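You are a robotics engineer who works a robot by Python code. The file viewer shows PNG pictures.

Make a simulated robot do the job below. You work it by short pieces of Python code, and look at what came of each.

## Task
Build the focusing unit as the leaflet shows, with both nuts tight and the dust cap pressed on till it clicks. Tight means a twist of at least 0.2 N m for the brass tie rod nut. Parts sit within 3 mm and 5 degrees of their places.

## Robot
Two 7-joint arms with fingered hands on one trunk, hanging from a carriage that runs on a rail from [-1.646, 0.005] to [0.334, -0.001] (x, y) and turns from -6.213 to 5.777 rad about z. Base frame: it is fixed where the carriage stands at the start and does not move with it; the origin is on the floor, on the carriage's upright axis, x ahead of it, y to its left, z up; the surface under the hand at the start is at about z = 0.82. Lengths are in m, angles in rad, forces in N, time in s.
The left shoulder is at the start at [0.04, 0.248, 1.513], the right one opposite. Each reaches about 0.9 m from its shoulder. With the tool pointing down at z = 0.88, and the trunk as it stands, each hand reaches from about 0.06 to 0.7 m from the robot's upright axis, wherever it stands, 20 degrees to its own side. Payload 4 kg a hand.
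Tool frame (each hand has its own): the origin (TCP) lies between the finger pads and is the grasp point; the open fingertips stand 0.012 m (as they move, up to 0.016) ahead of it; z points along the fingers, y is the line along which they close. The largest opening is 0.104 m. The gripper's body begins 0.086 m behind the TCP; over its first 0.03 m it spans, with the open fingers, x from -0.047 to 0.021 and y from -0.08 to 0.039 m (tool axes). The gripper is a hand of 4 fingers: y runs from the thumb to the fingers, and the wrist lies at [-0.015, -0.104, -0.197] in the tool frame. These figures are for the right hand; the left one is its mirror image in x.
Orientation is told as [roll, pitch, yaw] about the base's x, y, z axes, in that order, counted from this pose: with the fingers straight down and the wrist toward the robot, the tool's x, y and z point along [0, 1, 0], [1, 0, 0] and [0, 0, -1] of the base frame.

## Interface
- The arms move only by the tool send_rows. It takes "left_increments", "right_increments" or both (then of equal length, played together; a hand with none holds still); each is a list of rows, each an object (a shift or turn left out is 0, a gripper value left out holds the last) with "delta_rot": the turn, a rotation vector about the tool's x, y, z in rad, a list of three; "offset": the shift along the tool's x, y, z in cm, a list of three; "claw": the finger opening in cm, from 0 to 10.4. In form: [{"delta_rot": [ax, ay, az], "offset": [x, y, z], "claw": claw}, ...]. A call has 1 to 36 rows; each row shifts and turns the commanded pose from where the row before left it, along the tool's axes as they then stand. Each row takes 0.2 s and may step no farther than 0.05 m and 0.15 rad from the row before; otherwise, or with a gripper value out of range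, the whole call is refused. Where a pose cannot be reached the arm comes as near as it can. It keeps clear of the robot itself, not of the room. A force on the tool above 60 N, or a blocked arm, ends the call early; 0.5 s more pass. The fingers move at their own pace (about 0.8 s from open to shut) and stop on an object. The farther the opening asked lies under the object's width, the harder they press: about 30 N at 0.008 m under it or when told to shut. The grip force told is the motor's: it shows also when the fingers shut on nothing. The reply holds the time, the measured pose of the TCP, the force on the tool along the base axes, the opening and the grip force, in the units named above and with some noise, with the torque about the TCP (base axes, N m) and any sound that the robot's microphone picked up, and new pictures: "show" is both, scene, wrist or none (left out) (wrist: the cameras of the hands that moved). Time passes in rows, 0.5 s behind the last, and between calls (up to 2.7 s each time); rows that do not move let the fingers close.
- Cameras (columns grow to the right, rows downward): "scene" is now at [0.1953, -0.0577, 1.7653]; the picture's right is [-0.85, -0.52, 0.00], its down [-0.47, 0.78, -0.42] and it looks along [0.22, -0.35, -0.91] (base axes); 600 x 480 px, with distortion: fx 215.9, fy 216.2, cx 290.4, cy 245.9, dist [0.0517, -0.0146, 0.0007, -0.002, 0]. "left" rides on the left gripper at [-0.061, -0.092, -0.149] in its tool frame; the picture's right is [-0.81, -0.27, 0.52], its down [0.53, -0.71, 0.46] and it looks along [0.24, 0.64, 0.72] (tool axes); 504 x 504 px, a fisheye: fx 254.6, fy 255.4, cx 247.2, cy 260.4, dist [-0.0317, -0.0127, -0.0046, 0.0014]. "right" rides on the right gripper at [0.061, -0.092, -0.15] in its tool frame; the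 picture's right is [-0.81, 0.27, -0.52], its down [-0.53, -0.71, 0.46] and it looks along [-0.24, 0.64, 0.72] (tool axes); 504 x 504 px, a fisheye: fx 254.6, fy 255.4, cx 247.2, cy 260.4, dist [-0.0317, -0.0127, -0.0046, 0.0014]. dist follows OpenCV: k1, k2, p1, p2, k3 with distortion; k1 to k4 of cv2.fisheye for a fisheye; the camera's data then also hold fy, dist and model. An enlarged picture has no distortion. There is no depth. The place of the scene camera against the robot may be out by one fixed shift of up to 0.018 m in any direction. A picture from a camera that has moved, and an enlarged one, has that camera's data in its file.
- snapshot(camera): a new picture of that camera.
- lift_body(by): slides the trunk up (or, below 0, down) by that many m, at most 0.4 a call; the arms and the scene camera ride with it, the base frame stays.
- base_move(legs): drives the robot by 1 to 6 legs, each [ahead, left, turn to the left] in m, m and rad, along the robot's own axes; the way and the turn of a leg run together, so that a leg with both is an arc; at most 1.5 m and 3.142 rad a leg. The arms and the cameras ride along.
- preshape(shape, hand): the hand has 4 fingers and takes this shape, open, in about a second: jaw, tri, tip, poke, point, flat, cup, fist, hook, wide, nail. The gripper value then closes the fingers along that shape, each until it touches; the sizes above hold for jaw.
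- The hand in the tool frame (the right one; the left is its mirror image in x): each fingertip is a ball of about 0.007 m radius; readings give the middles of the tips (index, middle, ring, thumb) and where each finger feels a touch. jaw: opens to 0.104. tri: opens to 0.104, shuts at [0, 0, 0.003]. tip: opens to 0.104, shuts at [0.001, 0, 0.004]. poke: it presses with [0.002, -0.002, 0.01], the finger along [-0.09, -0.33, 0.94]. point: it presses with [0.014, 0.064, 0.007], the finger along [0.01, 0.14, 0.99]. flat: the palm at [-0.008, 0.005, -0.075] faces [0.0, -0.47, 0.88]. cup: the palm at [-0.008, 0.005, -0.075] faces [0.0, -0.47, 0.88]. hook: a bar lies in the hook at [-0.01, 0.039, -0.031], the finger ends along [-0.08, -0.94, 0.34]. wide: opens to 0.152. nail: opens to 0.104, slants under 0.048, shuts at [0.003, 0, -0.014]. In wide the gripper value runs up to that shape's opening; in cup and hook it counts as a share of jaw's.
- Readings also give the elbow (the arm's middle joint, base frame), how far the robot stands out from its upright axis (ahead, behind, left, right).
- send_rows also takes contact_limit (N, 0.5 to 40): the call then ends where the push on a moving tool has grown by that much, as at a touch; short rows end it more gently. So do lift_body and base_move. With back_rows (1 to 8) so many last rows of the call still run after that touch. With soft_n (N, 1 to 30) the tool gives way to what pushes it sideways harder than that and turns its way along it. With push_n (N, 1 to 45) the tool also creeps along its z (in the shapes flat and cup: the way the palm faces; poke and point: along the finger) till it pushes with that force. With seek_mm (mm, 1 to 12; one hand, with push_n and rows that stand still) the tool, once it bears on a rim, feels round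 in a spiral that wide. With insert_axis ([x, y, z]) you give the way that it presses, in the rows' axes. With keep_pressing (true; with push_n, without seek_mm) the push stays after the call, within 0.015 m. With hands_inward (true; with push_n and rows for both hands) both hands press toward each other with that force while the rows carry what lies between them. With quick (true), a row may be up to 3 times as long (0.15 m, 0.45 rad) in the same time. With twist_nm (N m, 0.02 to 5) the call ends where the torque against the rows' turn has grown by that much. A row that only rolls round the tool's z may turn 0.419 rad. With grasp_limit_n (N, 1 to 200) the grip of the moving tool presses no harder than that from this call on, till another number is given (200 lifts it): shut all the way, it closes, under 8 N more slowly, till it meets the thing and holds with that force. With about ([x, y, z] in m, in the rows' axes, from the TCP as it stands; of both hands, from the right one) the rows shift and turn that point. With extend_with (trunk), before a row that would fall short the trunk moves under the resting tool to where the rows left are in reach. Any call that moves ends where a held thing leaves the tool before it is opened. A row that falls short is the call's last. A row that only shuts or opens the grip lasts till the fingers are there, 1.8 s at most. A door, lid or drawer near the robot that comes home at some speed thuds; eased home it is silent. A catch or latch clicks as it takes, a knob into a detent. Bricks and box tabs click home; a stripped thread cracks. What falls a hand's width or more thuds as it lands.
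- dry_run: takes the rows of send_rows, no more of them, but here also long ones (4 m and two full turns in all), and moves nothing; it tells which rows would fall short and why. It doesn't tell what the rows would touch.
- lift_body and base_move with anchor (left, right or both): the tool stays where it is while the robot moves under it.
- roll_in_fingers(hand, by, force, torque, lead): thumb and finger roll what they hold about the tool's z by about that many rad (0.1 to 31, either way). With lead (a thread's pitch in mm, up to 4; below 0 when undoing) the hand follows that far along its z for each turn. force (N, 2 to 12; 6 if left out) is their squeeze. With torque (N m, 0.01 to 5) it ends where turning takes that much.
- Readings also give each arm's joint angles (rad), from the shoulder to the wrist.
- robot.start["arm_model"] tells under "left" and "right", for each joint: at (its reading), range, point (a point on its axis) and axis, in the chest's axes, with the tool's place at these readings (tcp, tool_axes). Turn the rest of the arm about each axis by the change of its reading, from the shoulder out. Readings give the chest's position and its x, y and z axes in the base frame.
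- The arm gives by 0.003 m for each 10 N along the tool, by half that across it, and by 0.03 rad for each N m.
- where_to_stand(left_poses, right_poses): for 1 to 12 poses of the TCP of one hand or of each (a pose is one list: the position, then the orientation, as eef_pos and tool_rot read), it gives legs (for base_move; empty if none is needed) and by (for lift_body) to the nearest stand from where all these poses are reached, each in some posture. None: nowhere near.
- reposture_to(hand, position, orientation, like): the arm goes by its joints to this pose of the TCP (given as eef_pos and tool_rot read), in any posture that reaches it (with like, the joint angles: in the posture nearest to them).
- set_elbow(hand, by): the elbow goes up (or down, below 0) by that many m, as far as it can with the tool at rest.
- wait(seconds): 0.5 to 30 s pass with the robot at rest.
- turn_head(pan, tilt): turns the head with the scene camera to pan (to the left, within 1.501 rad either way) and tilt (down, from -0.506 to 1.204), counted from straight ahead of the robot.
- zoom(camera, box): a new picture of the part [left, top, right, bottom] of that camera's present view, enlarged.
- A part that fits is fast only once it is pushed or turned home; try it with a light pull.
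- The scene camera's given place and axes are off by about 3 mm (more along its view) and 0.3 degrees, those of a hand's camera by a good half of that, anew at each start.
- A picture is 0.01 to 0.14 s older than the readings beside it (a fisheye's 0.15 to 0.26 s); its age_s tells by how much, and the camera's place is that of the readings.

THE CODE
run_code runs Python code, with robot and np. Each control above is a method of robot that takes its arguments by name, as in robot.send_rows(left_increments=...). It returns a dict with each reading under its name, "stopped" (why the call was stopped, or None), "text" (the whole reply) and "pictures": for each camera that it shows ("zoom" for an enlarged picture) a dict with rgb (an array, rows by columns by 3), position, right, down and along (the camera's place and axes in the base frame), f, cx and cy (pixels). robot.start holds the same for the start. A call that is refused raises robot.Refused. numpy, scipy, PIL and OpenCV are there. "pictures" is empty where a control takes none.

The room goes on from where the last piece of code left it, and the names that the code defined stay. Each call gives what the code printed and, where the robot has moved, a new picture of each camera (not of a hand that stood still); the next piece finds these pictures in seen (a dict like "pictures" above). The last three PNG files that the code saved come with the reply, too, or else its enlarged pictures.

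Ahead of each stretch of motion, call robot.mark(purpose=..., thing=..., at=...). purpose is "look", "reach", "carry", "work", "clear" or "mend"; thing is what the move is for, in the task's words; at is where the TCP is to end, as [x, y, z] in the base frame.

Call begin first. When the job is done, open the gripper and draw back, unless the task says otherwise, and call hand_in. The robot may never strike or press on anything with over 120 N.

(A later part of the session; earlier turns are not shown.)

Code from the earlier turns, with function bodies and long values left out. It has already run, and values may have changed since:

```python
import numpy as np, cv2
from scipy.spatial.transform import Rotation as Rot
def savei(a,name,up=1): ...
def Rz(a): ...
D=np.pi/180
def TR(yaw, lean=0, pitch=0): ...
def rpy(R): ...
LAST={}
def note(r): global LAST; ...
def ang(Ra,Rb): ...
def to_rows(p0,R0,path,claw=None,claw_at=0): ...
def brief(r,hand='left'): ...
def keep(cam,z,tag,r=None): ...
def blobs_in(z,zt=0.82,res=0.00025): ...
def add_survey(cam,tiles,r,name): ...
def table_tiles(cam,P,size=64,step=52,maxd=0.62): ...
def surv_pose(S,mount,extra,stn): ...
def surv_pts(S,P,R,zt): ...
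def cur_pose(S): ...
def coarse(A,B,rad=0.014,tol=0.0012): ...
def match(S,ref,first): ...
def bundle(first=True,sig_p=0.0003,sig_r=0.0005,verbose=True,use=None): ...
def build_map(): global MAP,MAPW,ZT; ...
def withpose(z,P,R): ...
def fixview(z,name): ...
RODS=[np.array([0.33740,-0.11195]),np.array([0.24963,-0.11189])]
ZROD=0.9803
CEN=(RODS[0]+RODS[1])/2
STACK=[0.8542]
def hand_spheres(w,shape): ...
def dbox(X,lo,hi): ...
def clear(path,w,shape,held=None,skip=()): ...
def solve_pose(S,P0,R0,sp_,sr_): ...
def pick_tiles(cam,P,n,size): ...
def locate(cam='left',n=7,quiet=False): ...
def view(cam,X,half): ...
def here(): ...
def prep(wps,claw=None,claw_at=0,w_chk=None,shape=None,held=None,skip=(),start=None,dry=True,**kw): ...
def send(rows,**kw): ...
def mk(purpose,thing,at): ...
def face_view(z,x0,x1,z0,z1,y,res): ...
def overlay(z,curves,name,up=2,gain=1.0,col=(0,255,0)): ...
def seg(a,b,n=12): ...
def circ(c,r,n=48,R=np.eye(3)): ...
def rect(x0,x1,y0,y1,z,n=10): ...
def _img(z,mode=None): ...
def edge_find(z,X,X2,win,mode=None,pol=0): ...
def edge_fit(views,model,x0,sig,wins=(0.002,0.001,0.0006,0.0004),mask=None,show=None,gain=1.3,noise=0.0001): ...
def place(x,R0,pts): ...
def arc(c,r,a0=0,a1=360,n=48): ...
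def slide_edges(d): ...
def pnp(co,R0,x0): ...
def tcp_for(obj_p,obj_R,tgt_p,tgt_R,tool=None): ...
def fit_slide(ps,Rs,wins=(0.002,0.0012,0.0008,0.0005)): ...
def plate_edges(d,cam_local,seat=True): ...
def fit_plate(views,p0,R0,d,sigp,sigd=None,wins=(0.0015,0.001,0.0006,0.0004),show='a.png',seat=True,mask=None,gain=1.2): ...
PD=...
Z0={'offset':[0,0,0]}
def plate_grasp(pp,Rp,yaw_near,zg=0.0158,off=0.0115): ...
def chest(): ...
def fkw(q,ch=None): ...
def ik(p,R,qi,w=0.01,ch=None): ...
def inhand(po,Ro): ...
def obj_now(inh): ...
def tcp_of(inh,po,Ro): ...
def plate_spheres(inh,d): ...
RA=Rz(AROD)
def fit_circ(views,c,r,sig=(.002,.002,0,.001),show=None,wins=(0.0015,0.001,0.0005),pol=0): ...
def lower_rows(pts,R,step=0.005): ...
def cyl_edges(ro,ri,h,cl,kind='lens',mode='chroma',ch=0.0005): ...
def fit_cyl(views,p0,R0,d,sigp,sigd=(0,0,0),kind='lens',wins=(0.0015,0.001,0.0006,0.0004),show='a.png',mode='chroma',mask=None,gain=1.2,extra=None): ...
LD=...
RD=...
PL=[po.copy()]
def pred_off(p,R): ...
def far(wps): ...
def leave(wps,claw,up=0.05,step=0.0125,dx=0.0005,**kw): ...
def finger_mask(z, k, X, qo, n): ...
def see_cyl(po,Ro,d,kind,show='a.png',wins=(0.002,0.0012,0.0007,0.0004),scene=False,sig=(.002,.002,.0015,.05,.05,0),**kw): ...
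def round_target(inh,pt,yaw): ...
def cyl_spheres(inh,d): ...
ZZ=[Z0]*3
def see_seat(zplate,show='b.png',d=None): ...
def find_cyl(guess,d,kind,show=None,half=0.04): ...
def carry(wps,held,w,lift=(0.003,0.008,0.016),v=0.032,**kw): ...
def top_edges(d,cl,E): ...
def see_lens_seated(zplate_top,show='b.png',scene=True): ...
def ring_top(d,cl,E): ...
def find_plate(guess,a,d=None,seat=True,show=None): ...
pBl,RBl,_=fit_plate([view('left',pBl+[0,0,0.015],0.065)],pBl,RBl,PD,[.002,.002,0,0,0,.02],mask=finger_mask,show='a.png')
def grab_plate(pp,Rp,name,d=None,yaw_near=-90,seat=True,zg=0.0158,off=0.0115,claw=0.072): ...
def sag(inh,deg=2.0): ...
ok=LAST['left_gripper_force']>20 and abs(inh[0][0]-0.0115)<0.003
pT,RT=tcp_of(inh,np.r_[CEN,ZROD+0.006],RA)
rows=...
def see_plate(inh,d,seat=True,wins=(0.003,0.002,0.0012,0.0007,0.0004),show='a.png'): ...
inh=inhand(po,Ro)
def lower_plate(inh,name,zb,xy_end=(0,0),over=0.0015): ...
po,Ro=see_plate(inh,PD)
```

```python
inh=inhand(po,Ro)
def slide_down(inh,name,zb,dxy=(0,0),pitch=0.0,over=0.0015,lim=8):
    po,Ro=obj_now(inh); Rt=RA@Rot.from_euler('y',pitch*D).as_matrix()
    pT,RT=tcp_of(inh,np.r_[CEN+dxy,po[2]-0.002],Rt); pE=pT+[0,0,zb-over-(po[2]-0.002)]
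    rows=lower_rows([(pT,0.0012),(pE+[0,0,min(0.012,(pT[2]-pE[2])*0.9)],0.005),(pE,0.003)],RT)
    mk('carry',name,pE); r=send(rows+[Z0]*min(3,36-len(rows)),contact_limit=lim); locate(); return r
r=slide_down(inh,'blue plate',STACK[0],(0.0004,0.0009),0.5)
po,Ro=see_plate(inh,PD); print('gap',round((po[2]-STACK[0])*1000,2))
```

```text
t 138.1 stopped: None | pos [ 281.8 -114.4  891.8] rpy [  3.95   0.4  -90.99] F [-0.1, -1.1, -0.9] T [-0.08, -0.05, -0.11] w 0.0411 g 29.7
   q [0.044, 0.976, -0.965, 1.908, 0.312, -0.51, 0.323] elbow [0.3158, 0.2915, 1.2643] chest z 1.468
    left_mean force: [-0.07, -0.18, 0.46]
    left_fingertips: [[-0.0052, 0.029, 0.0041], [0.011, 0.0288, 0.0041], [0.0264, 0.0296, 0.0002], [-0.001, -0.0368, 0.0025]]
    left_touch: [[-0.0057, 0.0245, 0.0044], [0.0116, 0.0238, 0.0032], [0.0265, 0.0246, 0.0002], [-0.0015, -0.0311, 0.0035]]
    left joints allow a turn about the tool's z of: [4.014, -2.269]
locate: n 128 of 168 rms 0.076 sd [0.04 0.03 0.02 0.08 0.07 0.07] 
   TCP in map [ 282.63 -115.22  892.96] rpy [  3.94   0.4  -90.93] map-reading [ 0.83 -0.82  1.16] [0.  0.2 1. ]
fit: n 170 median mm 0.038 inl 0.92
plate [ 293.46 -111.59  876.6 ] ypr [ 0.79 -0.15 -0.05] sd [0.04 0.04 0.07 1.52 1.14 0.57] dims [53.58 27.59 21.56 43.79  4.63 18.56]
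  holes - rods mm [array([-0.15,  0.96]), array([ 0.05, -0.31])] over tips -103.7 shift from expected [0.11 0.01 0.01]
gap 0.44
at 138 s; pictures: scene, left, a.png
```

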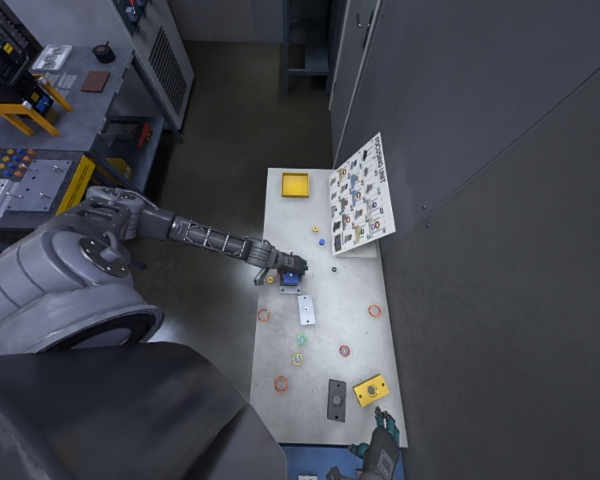

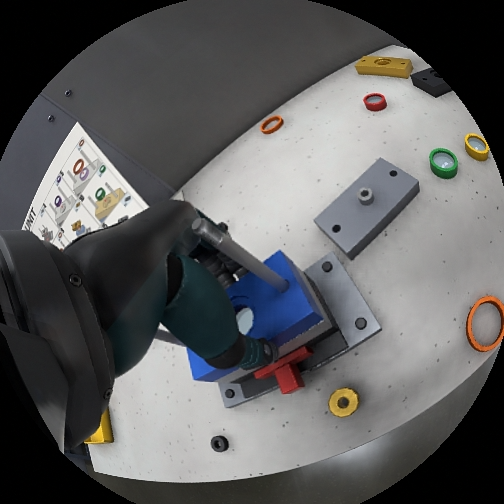

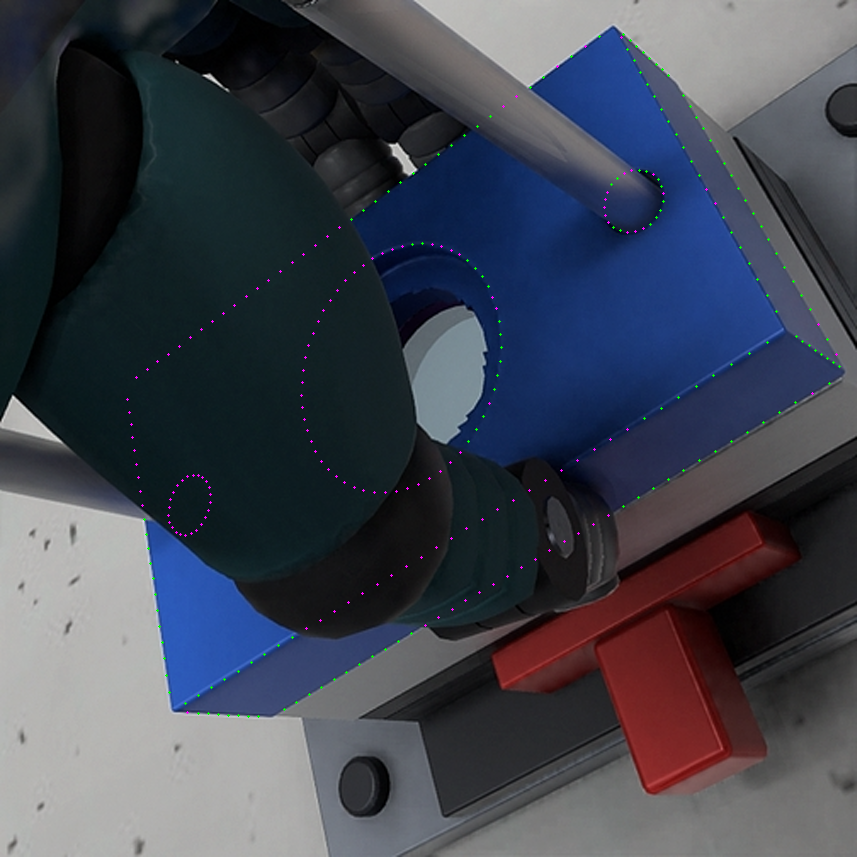

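```python
PL.append(po.copy()); STACK[0]=0.8546+2*PD[2]; locate('scene',n=4)
pYe=find_cyl([-0.0205,-0.1435],LD,'lens')
Rg=TR(-90,5); pg=np.r_[pYe[:2],ZT+0.0160]; p,R=here()
rows=leave([([0,0,0.112],None),([0.19,-0.118,1.012],Rg),(pg+[0.04,0.003,0.11],Rg),(pg+[0,0,0.055],Rg)],0.068,blend=0.025,up=0.035,dx=0.001)
mk('clear','blue plate',p+[0,0,0.112]); r=send(rows)
mk('reach','yellow lens',pg); r=note(robot.preshape(shape='tri',hand='left')); locate()
pYe,_,_=fit_cyl([view('left',pYe+[0,0,0.007],0.026)],pYe,np.eye(3),LD,[.002,.002,0,0,0,0],mask=finger_mask,show='a.png')
```

```text
locate scene n 258 of 292 rms 0.093 [ 1.9  4.6 -7.3 -4.7  0.6 -4.3]
fit: n 85 median mm 0.082 inl 0.99
lens [ -19.25 -143.31  820.56] axis tilt deg [0. 0.] sd [0.03 0.03 0.   0.   0.  ] dims [17.93 13.88 13.67]
rows 18 {'rodA': (np.float64(11.4), 0.25, 18), 'rodB': (np.float64(0.1), 0.0, 13), 'stack': (np.float64(3.1), 0.0, 25)} every row is in reach
t 142.6 stopped: None | pos [ -21.1 -140.5  889.3] rpy [  5.1    0.   -90.18] F [0.3, 0.1, -0.6] T [-0.02, -0.03, -0.01] w 0.0711 g 0.1
   q [-0.243, 0.435, -1.22, 1.913, -0.548, -0.929, 0.67] elbow [0.1489, 0.2616, 1.1708] chest z 1.4685
    left_fingertips: [[-0.0063, 0.0408, 0.0039], [0.0107, 0.0427, 0.0036], [0.0269, 0.0413, 0.0008], [-0.0003, -0.0423, 0.0031]]
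    left joints allow a turn about the tool's z of: [4.014, -1.396]
locate: n 96 of 107 rms 0.089 sd [0.05 0.04 0.05 0.11 0.13 0.11] 
   TCP in map [ -18.26 -142.02  890.52] rpy [ 5.070e+00 -4.000e-02 -9.015e+01] map-reading [ 2.44 -1.62  1.12] [-0.7  0.6  0.6]
fit: n 99 median mm 0.02 inl 1.0
lens [ -19.02 -143.14  820.56] axis tilt deg [0. 0.] sd [0.02 0.02 0.   0.   0.  ] dims [17.93 13.88 13.67]
at 144 s; pictures: scene, left, a.png
```

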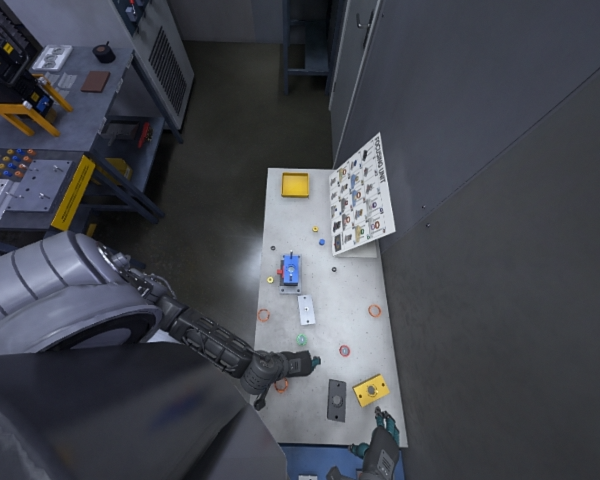

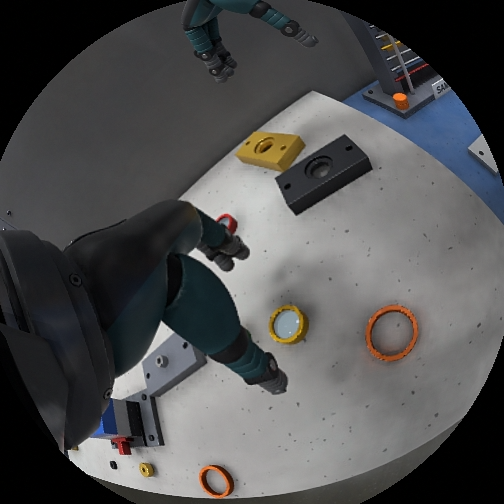

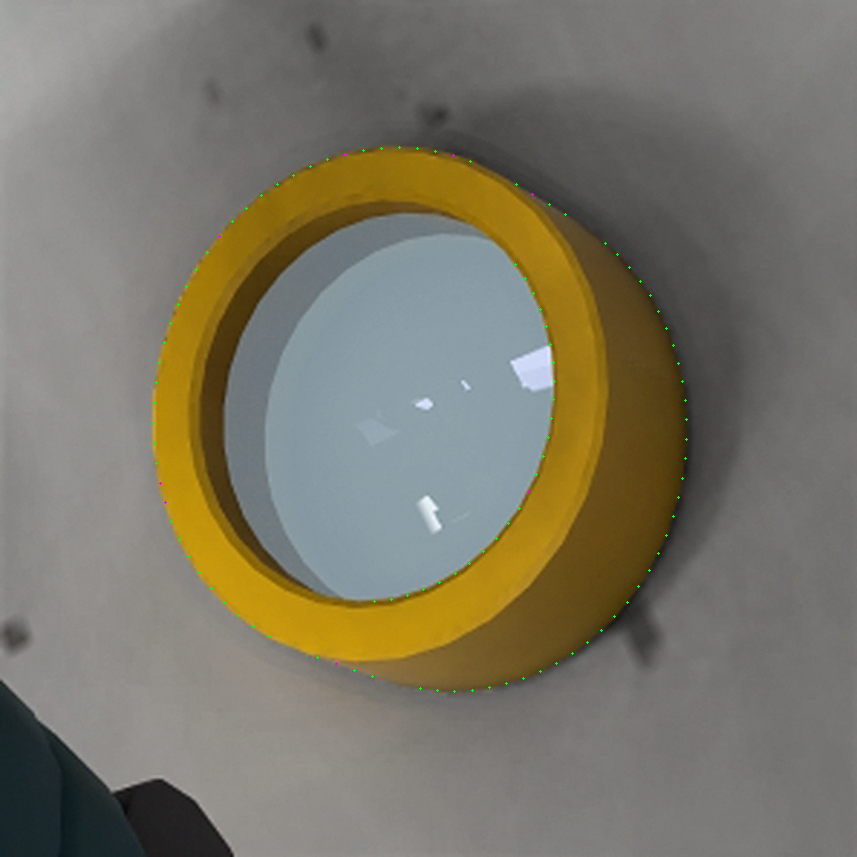

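```python
def grab_round(pp,Rg,name,d,kind,h,claw,force,v=0.016,**kw):
    pg=np.r_[pp[:2],ZT+h]-(Rg@[0,0.0004,0])*[1,1,0]; p,R=here()
    rows=prep([(pg+[0,0,min(0.02,(p[2]-pg[2])*0.6)],Rg),(pg,Rg)],claw=claw,v=v)
    mk('reach',name,pg); r=send(rows+[Z0,{'claw':0.0},Z0,Z0],grasp_limit_n=force); locate()
    a,b=see_cyl(pp,np.eye(3),d,kind,wins=(0.003,0.002,0.0012,0.0007,0.0004),sig=(.002,.002,.0004,.02,.02,0),**kw); inh=inhand(a,b); print('in hand',np.round(inh[0]*1000,2)); return inh
inh=grab_round(pYe,Rg,'yellow lens',LD,'lens',0.0153,0.052,12)
SEAT=np.r_[PL[-1][:2],STACK[0]]
pT,RT=round_target(inh,SEAT+[0,0,0.016],-90)
rows=carry([([0.01,0,0.07],None),([0.18,-0.118,1.022],RT),(pT+[-0.006,0,0.088],RT),(pT+[0,0,0.04],RT),(pT,RT)],cyl_spheres(inh,LD),0.036,blend=0.02,lift=(0.004,0.014),v=0.035)
```

```text
rows 5 clear {'table': (np.float64(4.7), 5.0, 29)} every row is in reach
t 147.0 stopped: None | pos [ -22.4 -142.6  835.3] rpy [ 5.040e+00  6.000e-02 -8.967e+01] F [-0.4, -0.4, 0.6] T [-0.04, -0.01, 0.0] w 0.0282 g 11.9
   q [-0.237, 0.377, -1.197, 1.717, -0.609, -0.799, 0.75] elbow [0.1354, 0.2497, 1.162] chest z 1.4685
    left_mean force: [-0.02, -0.05, -0.07]
    left_fingertips: [[-0.0089, 0.0212, 0.0042], [0.0085, 0.0223, 0.0037], [0.0248, -0.0066, -0.0643], [-0.0004, -0.0216, 0.0027]]
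    left_touch: [[-0.0068, 0.0166, 0.0042], [0.0069, 0.0175, 0.003], -, [-0.0002, -0.0169, 0.0032]]
    left joints allow a turn about the tool's z of: [3.316, -1.222]
locate: n 87 of 96 rms 0.084 sd [0.07 0.04 0.04 0.1  0.2  0.15] 
   TCP in map [ -19.   -143.83  836.69] rpy [  5.08   0.   -89.67] map-reading [ 3.4  -1.23  1.39] [-1.  -0.6  0. ]
fit: n 64 median mm 0.027 inl 0.97
lens [ -18.91 -144.29  820.72] axis tilt deg [-0.21 -0.75] sd [0.11 0.19 0.28 4.14 4.03] dims [17.93 13.88 13.67]
in hand [-1.32  0.46 15.91]
rows 20 {'rodA': (np.float64(2.3), 16.25, 35), 'rodB': (np.float64(15.9), 13.5, 43), 'stack': (np.float64(17.0), 17.0, 37), 'table': (np.float64(-0.0), 0.0, 45)} every row is in reach
at 147 s; pictures: scene, left, a.png
```

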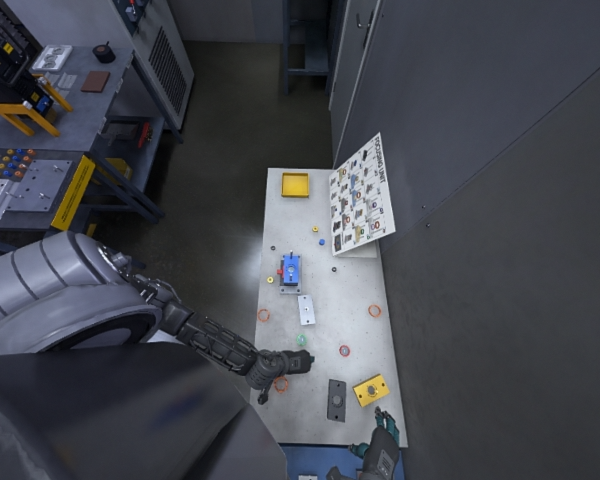

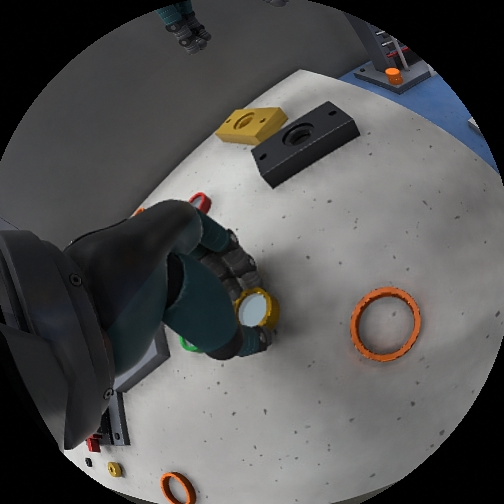

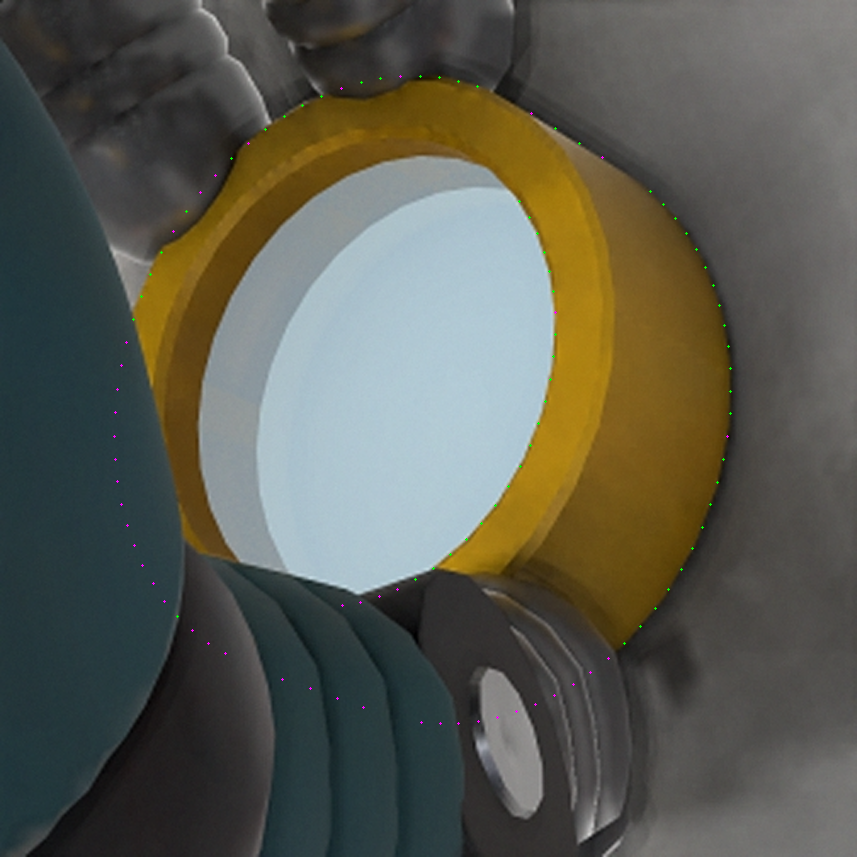

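```python
pT,RT=round_target(inh,SEAT+[-0.001,0,0.006],-90)
rows=carry([([0.01,0,0.07],None),([0.18,-0.118,1.022],RT),(pT+[-0.006,0,0.098],RT),(pT+[0,0,0.05],RT),(pT,RT)],cyl_spheres(inh,LD),0.036,blend=0.02,lift=(0.004,0.014),v=0.035)
mk('carry','yellow lens',pT); r=send(rows); locate()
po,Ro=see_cyl(*obj_now(inh),LD,'lens'); inh=inhand(po,Ro)
ps_,_,_=see_seat(STACK[0]-PD[2]); SEAT[:2]=ps_[:2]; print('off mm',np.round((po-SEAT)*1000,2),np.round(inh[0]*1000,2))
```

```text
rows 21 {'rodA': (np.float64(3.2), 16.75, 35), 'rodB': (np.float64(16.8), 14.5, 43), 'stack': (np.float64(6.9), 18.0, 37), 'table': (np.float64(-0.0), 0.0, 45)} every row is in reach
t 151.3 stopped: None | pos [ 294.9 -111.2  918.5] rpy [  4.93  -0.63 -89.84] F [0.5, 0.6, -0.8] T [0.0, -0.03, -0.03] w 0.0282 g 12.3
   q [0.012, 1.035, -0.911, 1.984, 0.3, -0.527, 0.361] elbow [0.3208, 0.3047, 1.2868] chest z 1.4688
    left_mean force: [0.04, -0.03, -0.42]
    left_fingertips: [[-0.0089, 0.0212, 0.0042], [0.0104, 0.0209, 0.0035], [0.0252, -0.0041, -0.0654], [-0.0004, -0.0216, 0.0027]]
    left_touch: [[-0.0076, 0.0169, 0.0042], [0.0073, 0.0175, 0.0035], -, [0.0006, -0.0166, 0.0029]]
    left joints allow a turn about the tool's z of: [4.189, -2.443]
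locate: n 169 of 215 rms 0.074 sd [0.04 0.03 0.03 0.09 0.07 0.06] 
   TCP in map [ 294.85 -111.88  919.55] rpy [  4.91  -0.66 -89.76] map-reading [-0.05 -0.68  1.05] [-0.5  0.3  1.3]
fit: n 59 median mm 0.026 inl 0.95
lens [ 295.89 -113.29  902.67] axis tilt deg [-1.41  0.64] sd [0.13 0.24 0.34 4.52 4.02] dims [17.93 13.88 13.67]
fit: n 196 median mm 0.032 inl 0.96
plate [ 293.57 -111.59  876.67] ypr [0.62 0.   0.  ] sd [0.03 0.03 0.08 0.   0.   0.41] dims [53.58 27.59 21.56 43.79  4.63 18.56]
off mm [ 2.32 -1.7   4.94] [-0.42  1.22 16.92]
at 151 s; pictures: scene, left, a.png, b.png
```

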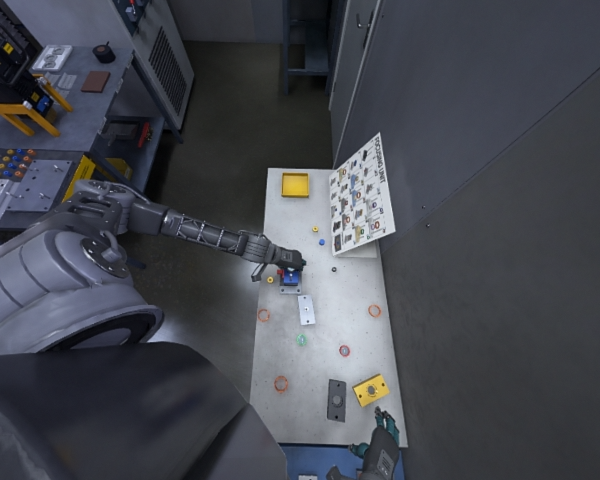

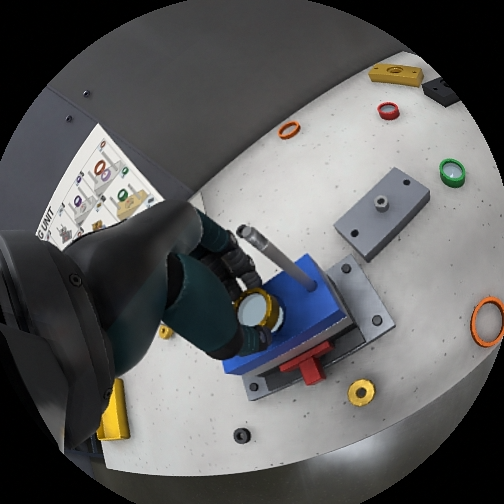

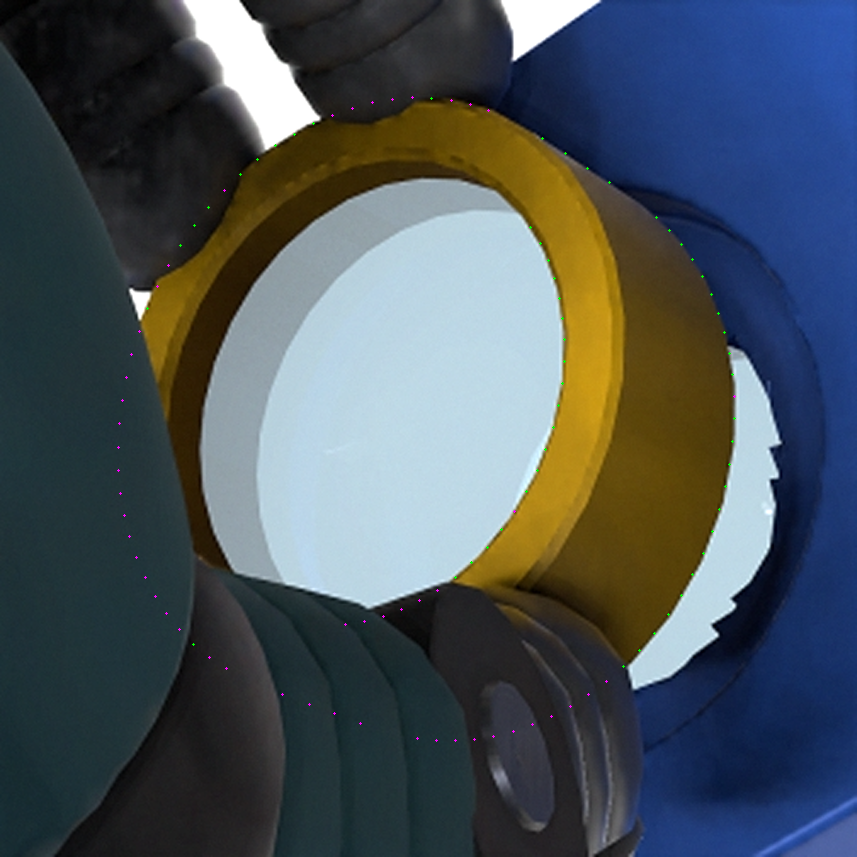

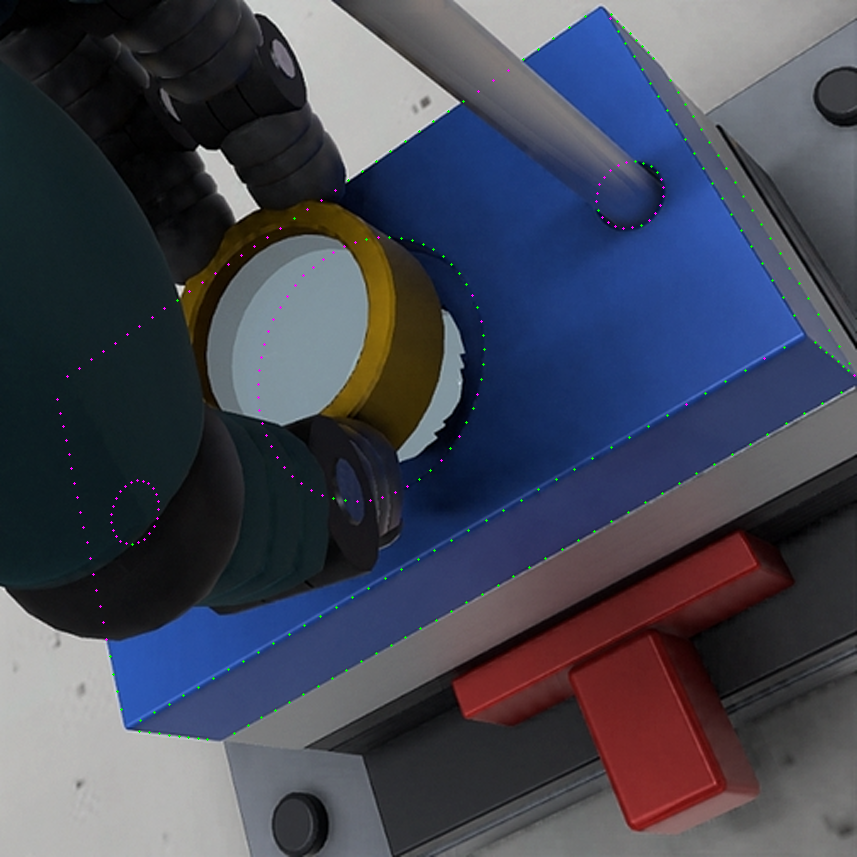

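```python
locate('scene',n=4)
inh0=(np.array([-0.0013,0.00046,0.0159]),inh[1])
a,b=obj_now(inh0)
po,Ro=see_cyl(a,b,LD,'lens',sig=(.002,.002,0,.05,.05,0),show='a.png'); print(np.round(inhand(po,Ro)[0]*1000,2),'off mm',np.round((po-SEAT)*1000,2))
zs_=view('scene',po,0.04); overlay(zs_,[po+arc([0,0,LD[2]],LD[0])@Ro.T,po+arc([0,0,0],LD[0])@Ro.T,arc(SEAT+[0,0,0.0004],PD[5])],'b.png',gain=1.4)
```

```text
locate scene n 258 of 291 rms 0.093 [ 1.8  4.7 -7.2 -4.8  0.5 -4.3]
fit: n 60 median mm 0.042 inl 0.97
lens [ 295.59 -112.71  903.6 ] axis tilt deg [-1.78  0.44] sd [0.05 0.07 0.   4.83 3.86] dims [17.93 13.88 13.67]
[-0.63  0.65 15.96] off mm [ 2.02 -1.12  5.87]
at 151 s; pictures: a.png, b.png
```

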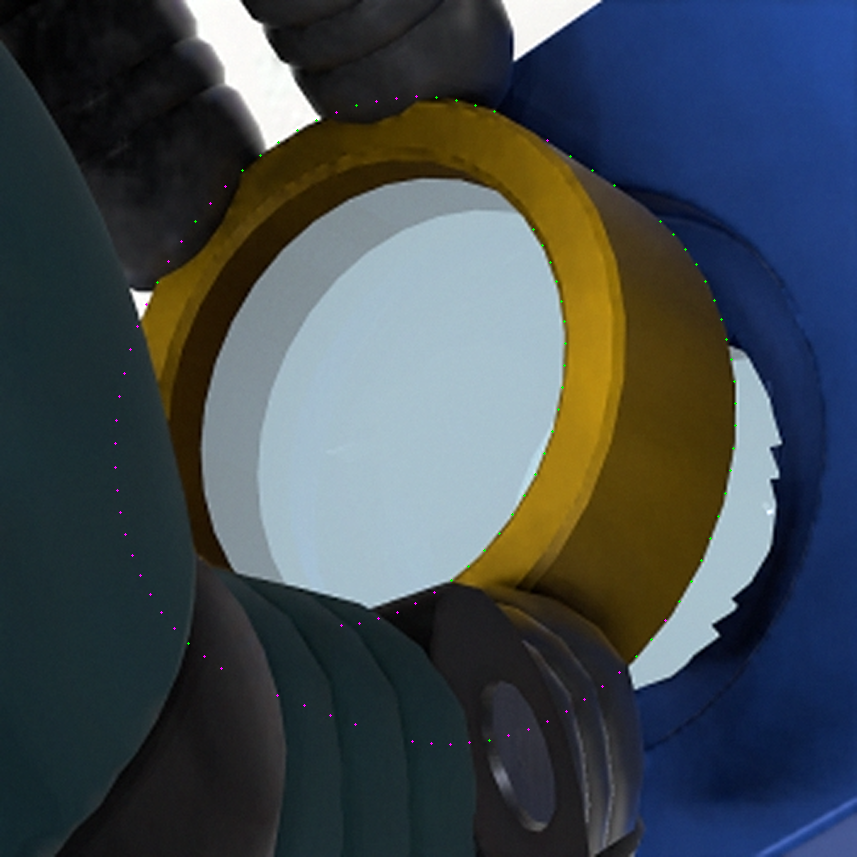

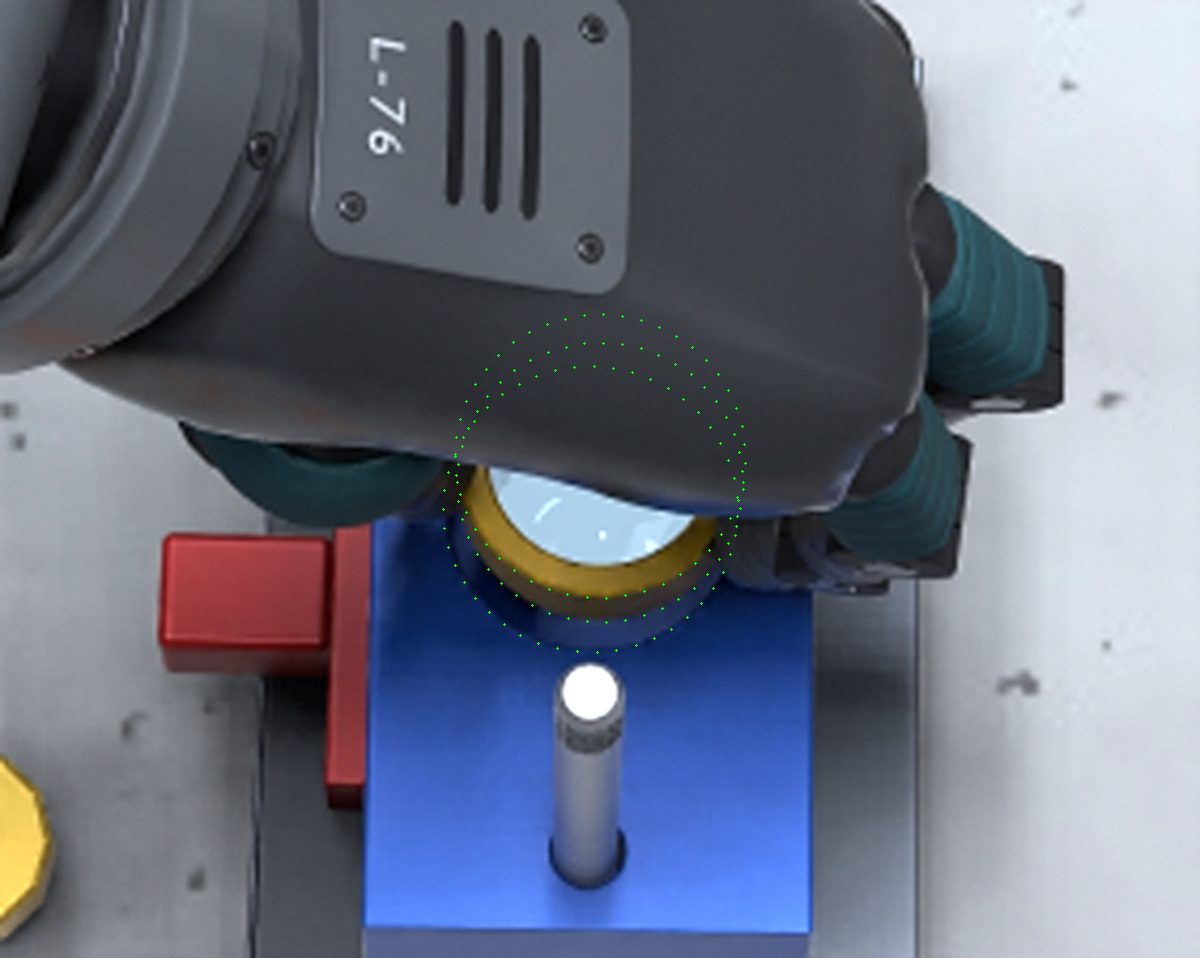

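```python
def see_lens_h(inh,show='a.png'):
    a,b=obj_now(inh); return see_cyl(a,b,LD,'lens',sig=(.002,.002,0,.05,.05,0),show=show)
inh=inhand(po,Ro); p,R=here()
RT=Rot.from_euler('y',1.0*D).as_matrix()@R; pT=SEAT+[-0.0005,0,0.0014]-RT@inh[0]
rows=lower_rows([(pT+[0,0,0.002],0.0018),(pT,0.002)],RT)
mk('carry','yellow lens',pT); r=send(rows+ZZ,contact_limit=3); locate()
po,Ro=see_lens_h(inh); inh=inhand(po,Ro); off=(po-SEAT); print('off mm',np.round(off*1000,2))
def seat_lens(name,po,bias=-0.0003):
    p,R=here(); d=(SEAT-po)*[1,1,0]+[bias,0,0]; h=po[2]-SEAT[2]
    rows=lower_rows([(p+d-[0,0,max(0.0002,h-0.001)],0.001),(p+d-[0,0,h+0.0042],0.0013)],R)
    mk('carry',name,p+d-[0,0,h+0.003]); r=send(rows+ZZ,contact_limit=3); locate()
    a,b=obj_now(inh); print('lens bottom by the hand, under the plate top (mm):',round((SEAT[2]-a[2])*1000,2))
    savei(np.clip(np.asarray(view('left',a+[0,0,0.007],0.028)['rgb'])*1.4,0,255),'b.png',1.5)
if np.linalg.norm(off[:2])<0.0015: seat_lens('yellow lens',po)
```

```text
t 152.9 stopped: None | pos [ 290.9 -110.   914.9] rpy [  3.72  -0.63 -90.24] F [0.8, -0.6, 0.6] T [0.0, 0.01, 0.01] w 0.0282 g 12.2
   q [0.026, 1.037, -0.929, 1.97, 0.333, -0.506, 0.342] elbow [0.3216, 0.3041, 1.2846] chest z 1.4688
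    left_mean force: [0.38, -0.07, -0.32]
    left_fingertips: [[-0.0089, 0.0212, 0.0042], [0.0104, 0.0209, 0.0035], [0.0252, -0.0041, -0.0654], [-0.0004, -0.0216, 0.0027]]
    left_touch: [[-0.0066, 0.0169, 0.0044], [0.0069, 0.0166, 0.0031], -, [-0.0002, -0.0171, 0.0036]]
    left joints allow a turn about the tool's z of: [4.189, -2.443]
locate: n 143 of 182 rms 0.066 sd [0.04 0.03 0.03 0.09 0.07 0.07] 
   TCP in map [ 291.83 -110.16  915.95] rpy [  3.78  -0.65 -90.16] map-reading [ 0.93 -0.16  1.05] [-0.4 -0.9  1.4]
fit: n 63 median mm 0.021 inl 0.97
lens [ 292.15 -110.84  900.  ] axis tilt deg [-0.35  0.19] sd [0.05 0.05 0.   3.63 3.63] dims [17.93 13.88 13.67]
off mm [-1.42  0.76  2.27]
at 153 s; pictures: scene, left, a.png
```

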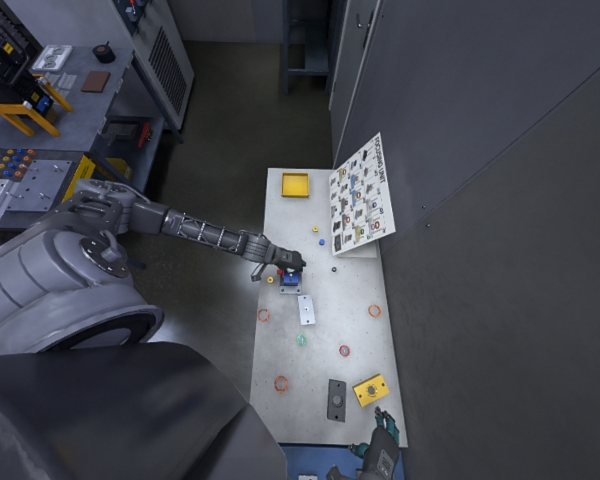

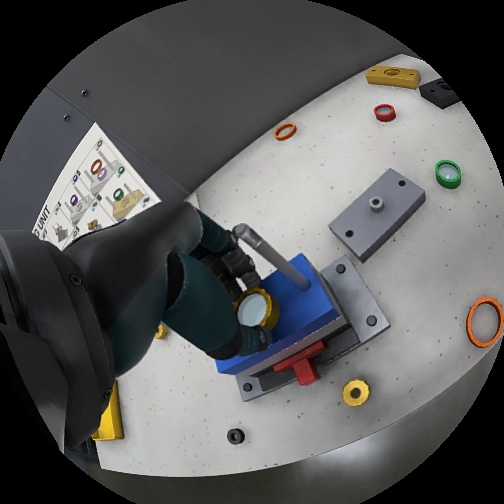

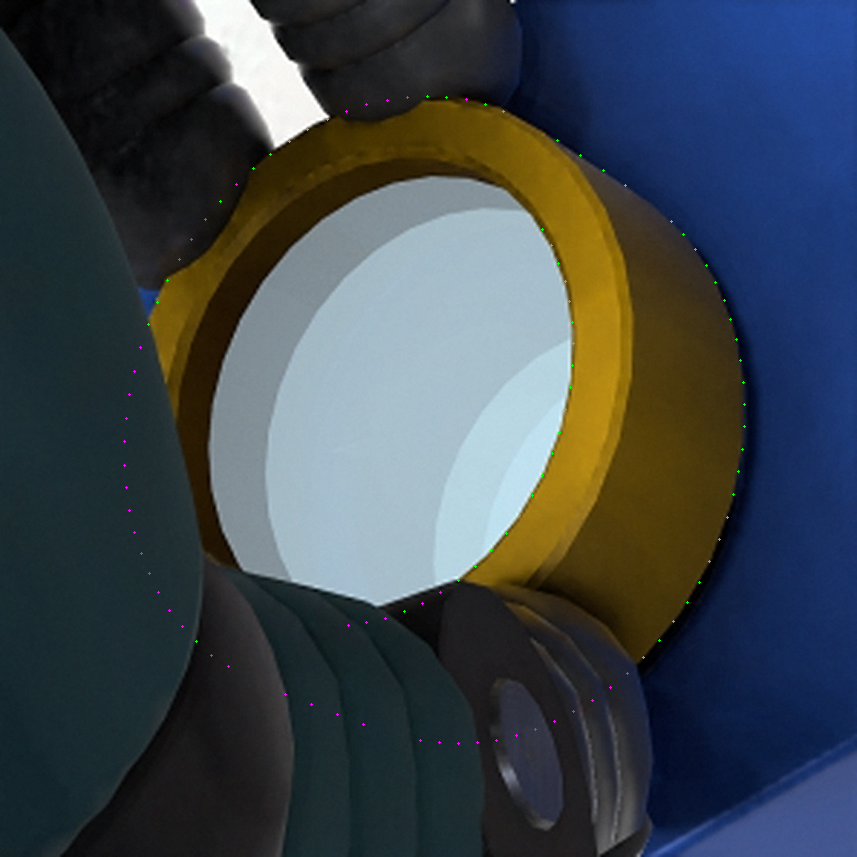

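```python
def soft(d): 
    d=np.array(d,float); n=np.linalg.norm(d[:2]); k=max(0.65,1-0.0007/max(n,1e-9)); return np.r_[d[:2]*k,0]
def seat_lens(name,po):
    p,R=here(); d=soft(SEAT-po); h=po[2]-SEAT[2]
    rows=lower_rows([(p+d-[0,0,max(0.0002,h-0.001)],0.001),(p+d-[0,0,h+0.0045],0.0013)],R)
    mk('carry',name,p+d-[0,0,h+0.003]); r=send(rows+ZZ,contact_limit=3); locate()
    a,b=obj_now(inh); print('by the hand: lens off (mm)',np.round((a-SEAT)*1000,2))
    savei(np.clip(np.asarray(view('left',a+[0,0,0.007],0.028)['rgb'])*1.4,0,255),'b.png',1.5)
seat_lens('yellow lens',po)
```

```text
t 155.0 stopped: stopped in row 8 (left hand): the force on the tool changed by as much as was asked; the commanded pose now lies on the row's line, as far along as the tool got | pos [ 292.6 -110.6  911.4] rpy [  3.72  -0.52 -90.24] F [-0.4, 0.3, 0.2] T [0.02, 0.01, 0.01] w 0.0279 g 12.0
   q [0.028, 1.028, -0.932, 1.953, 0.335, -0.499, 0.337] elbow [0.3233, 0.3023, 1.2814] chest z 1.4688
    left_fingertips: [[-0.0093, 0.0201, 0.0032], [0.0092, 0.0218, 0.0043], [0.0252, -0.0041, -0.0654], [0.0012, -0.0223, 0.0036]]
    left_touch: [[-0.0075, 0.0164, 0.0038], [0.0067, 0.0178, 0.0035], -, [0.0016, -0.018, 0.0038]]
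    left joints allow a turn about the tool's z of: [4.189, -2.269]
    stopped in row 8 (left hand): the force on the tool changed by as much as was asked; the commanded pose now lies on the row's line, as far along as the tool got
locate: n 167 of 213 rms 0.058 sd [0.04 0.03 0.03 0.08 0.06 0.06] 
   TCP in map [ 292.8  -111.23  911.19] rpy [  3.78  -0.58 -90.16] map-reading [ 0.2  -0.63 -0.21] [-1.1 -1.   1.3]
by the hand: lens off (mm) [-0.44 -0.29 -2.5 ]
at 155 s; pictures: scene, left, b.png
```

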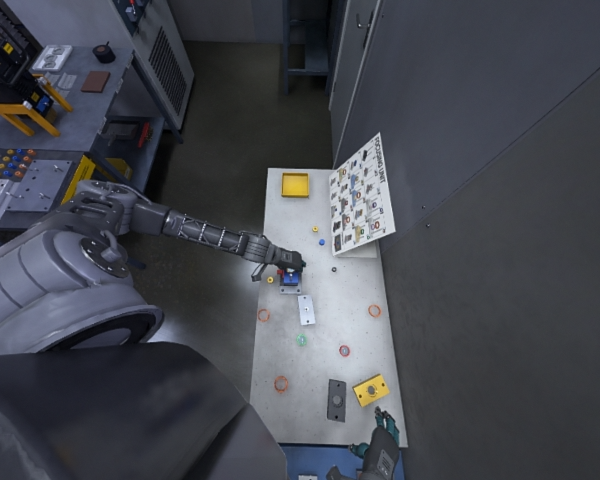

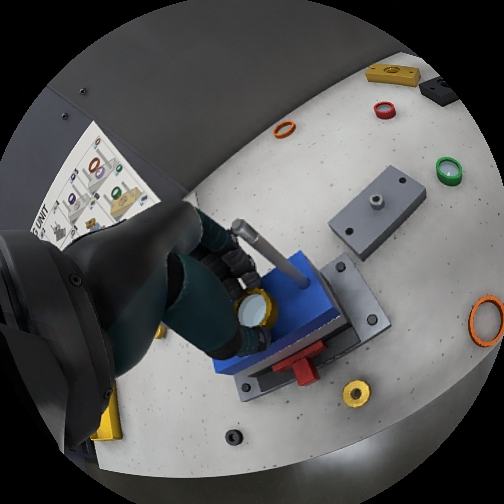

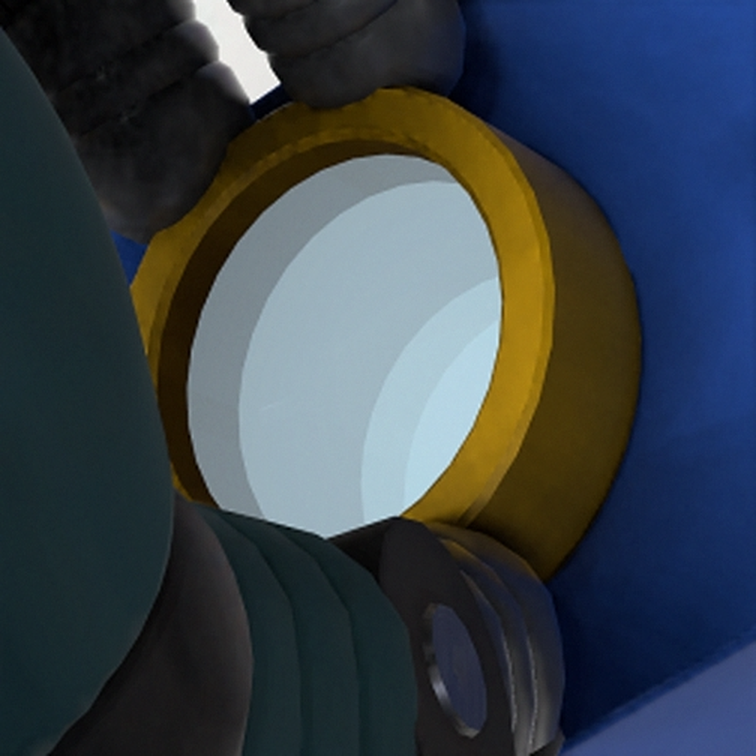

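```python
locate('scene',n=4); pRb=find_cyl([0.127,-0.0075],RD,'ring')
Rg=TR(-98,0.5,-2.3); pg=np.r_[pRb[:2],ZT+0.012]; p,R=here()
rows=leave([([0,0.004,0.095],None),([0.215,-0.06,1.005],Rg),(pg+[0.012,-0.006,0.09],Rg),(pg+[0,0,0.022],Rg)],0.058,blend=0.025,up=0.025,dx=0.0)
mk('clear','yellow lens',p+[0,0,0.095]); r=send(rows+[Z0,Z0]); locate(); locate('scene',n=4)
pRb,_,_=fit_cyl([view('left',pRb+[0,0,0.005],0.032)],pRb,np.eye(3),RD,[.002,.002,0,0,0,0],kind='ring',mask=finger_mask,show='a.png')
zl_=view('scene',SEAT+[0,0,0.005],0.04); savei(zl_['rgb'],'b.png',1.2)
```

```text
locate scene n 260 of 293 rms 0.092 [ 1.9  4.7 -7.2 -4.7  0.5 -4.3]
fit: n 116 median mm 0.054 inl 1.0
ring [126.78  -8.88 820.56] axis tilt deg [0. 0.] sd [0.02 0.02 0.   0.   0.  ] dims [22.45 18.5   8.91]
rows 15 {'rodA': (np.float64(4.3), 3.25, 35), 'rodB': (np.float64(11.8), 6.5, 33), 'stack': (np.float64(5.9), 0.0, 29), 'table': (np.float64(22.6), 13.0, 25)} every row is in reach
t 159.3 stopped: None | pos [122.4  -8.2 852.9] rpy [  0.52  -2.35 -98.03] F [0.3, -0.4, -0.5] T [0.03, 0.02, 0.01] w 0.0584 g 0.1
   q [-0.445, 0.93, -0.885, 1.965, -0.284, -0.33, 0.571] elbow [0.2383, 0.3605, 1.2697] chest z 1.4688
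    left_mean force: [-0.34, -0.14, -0.39]
    left_fingertips: [[-0.0091, 0.0354, 0.0033], [0.0081, 0.0366, 0.0041], [0.0245, -0.0075, -0.0564], [-0.0001, -0.0368, 0.0029]]
    left joints allow a turn about the tool's z of: [1.047, -1.396]
locate: n 85 of 95 rms 0.09 sd [0.08 0.04 0.04 0.11 0.17 0.16] 
   TCP in map [123.83  -9.44 853.77] rpy [  0.49  -2.38 -97.93] map-reading [ 1.43 -1.24  0.87] [-0.4  0.5  1.7]
locate scene n 267 of 299 rms 0.093 [ 1.9  4.6 -7.3 -4.6  0.6 -4.3]
fit: n 94 median mm 0.024 inl 0.99
ring [126.67  -8.97 820.56] axis tilt deg [0. 0.] sd [0.02 0.02 0.   0.   0.  ] dims [22.45 18.5   8.91]
at 159 s; pictures: scene, left, a.png, b.png
```

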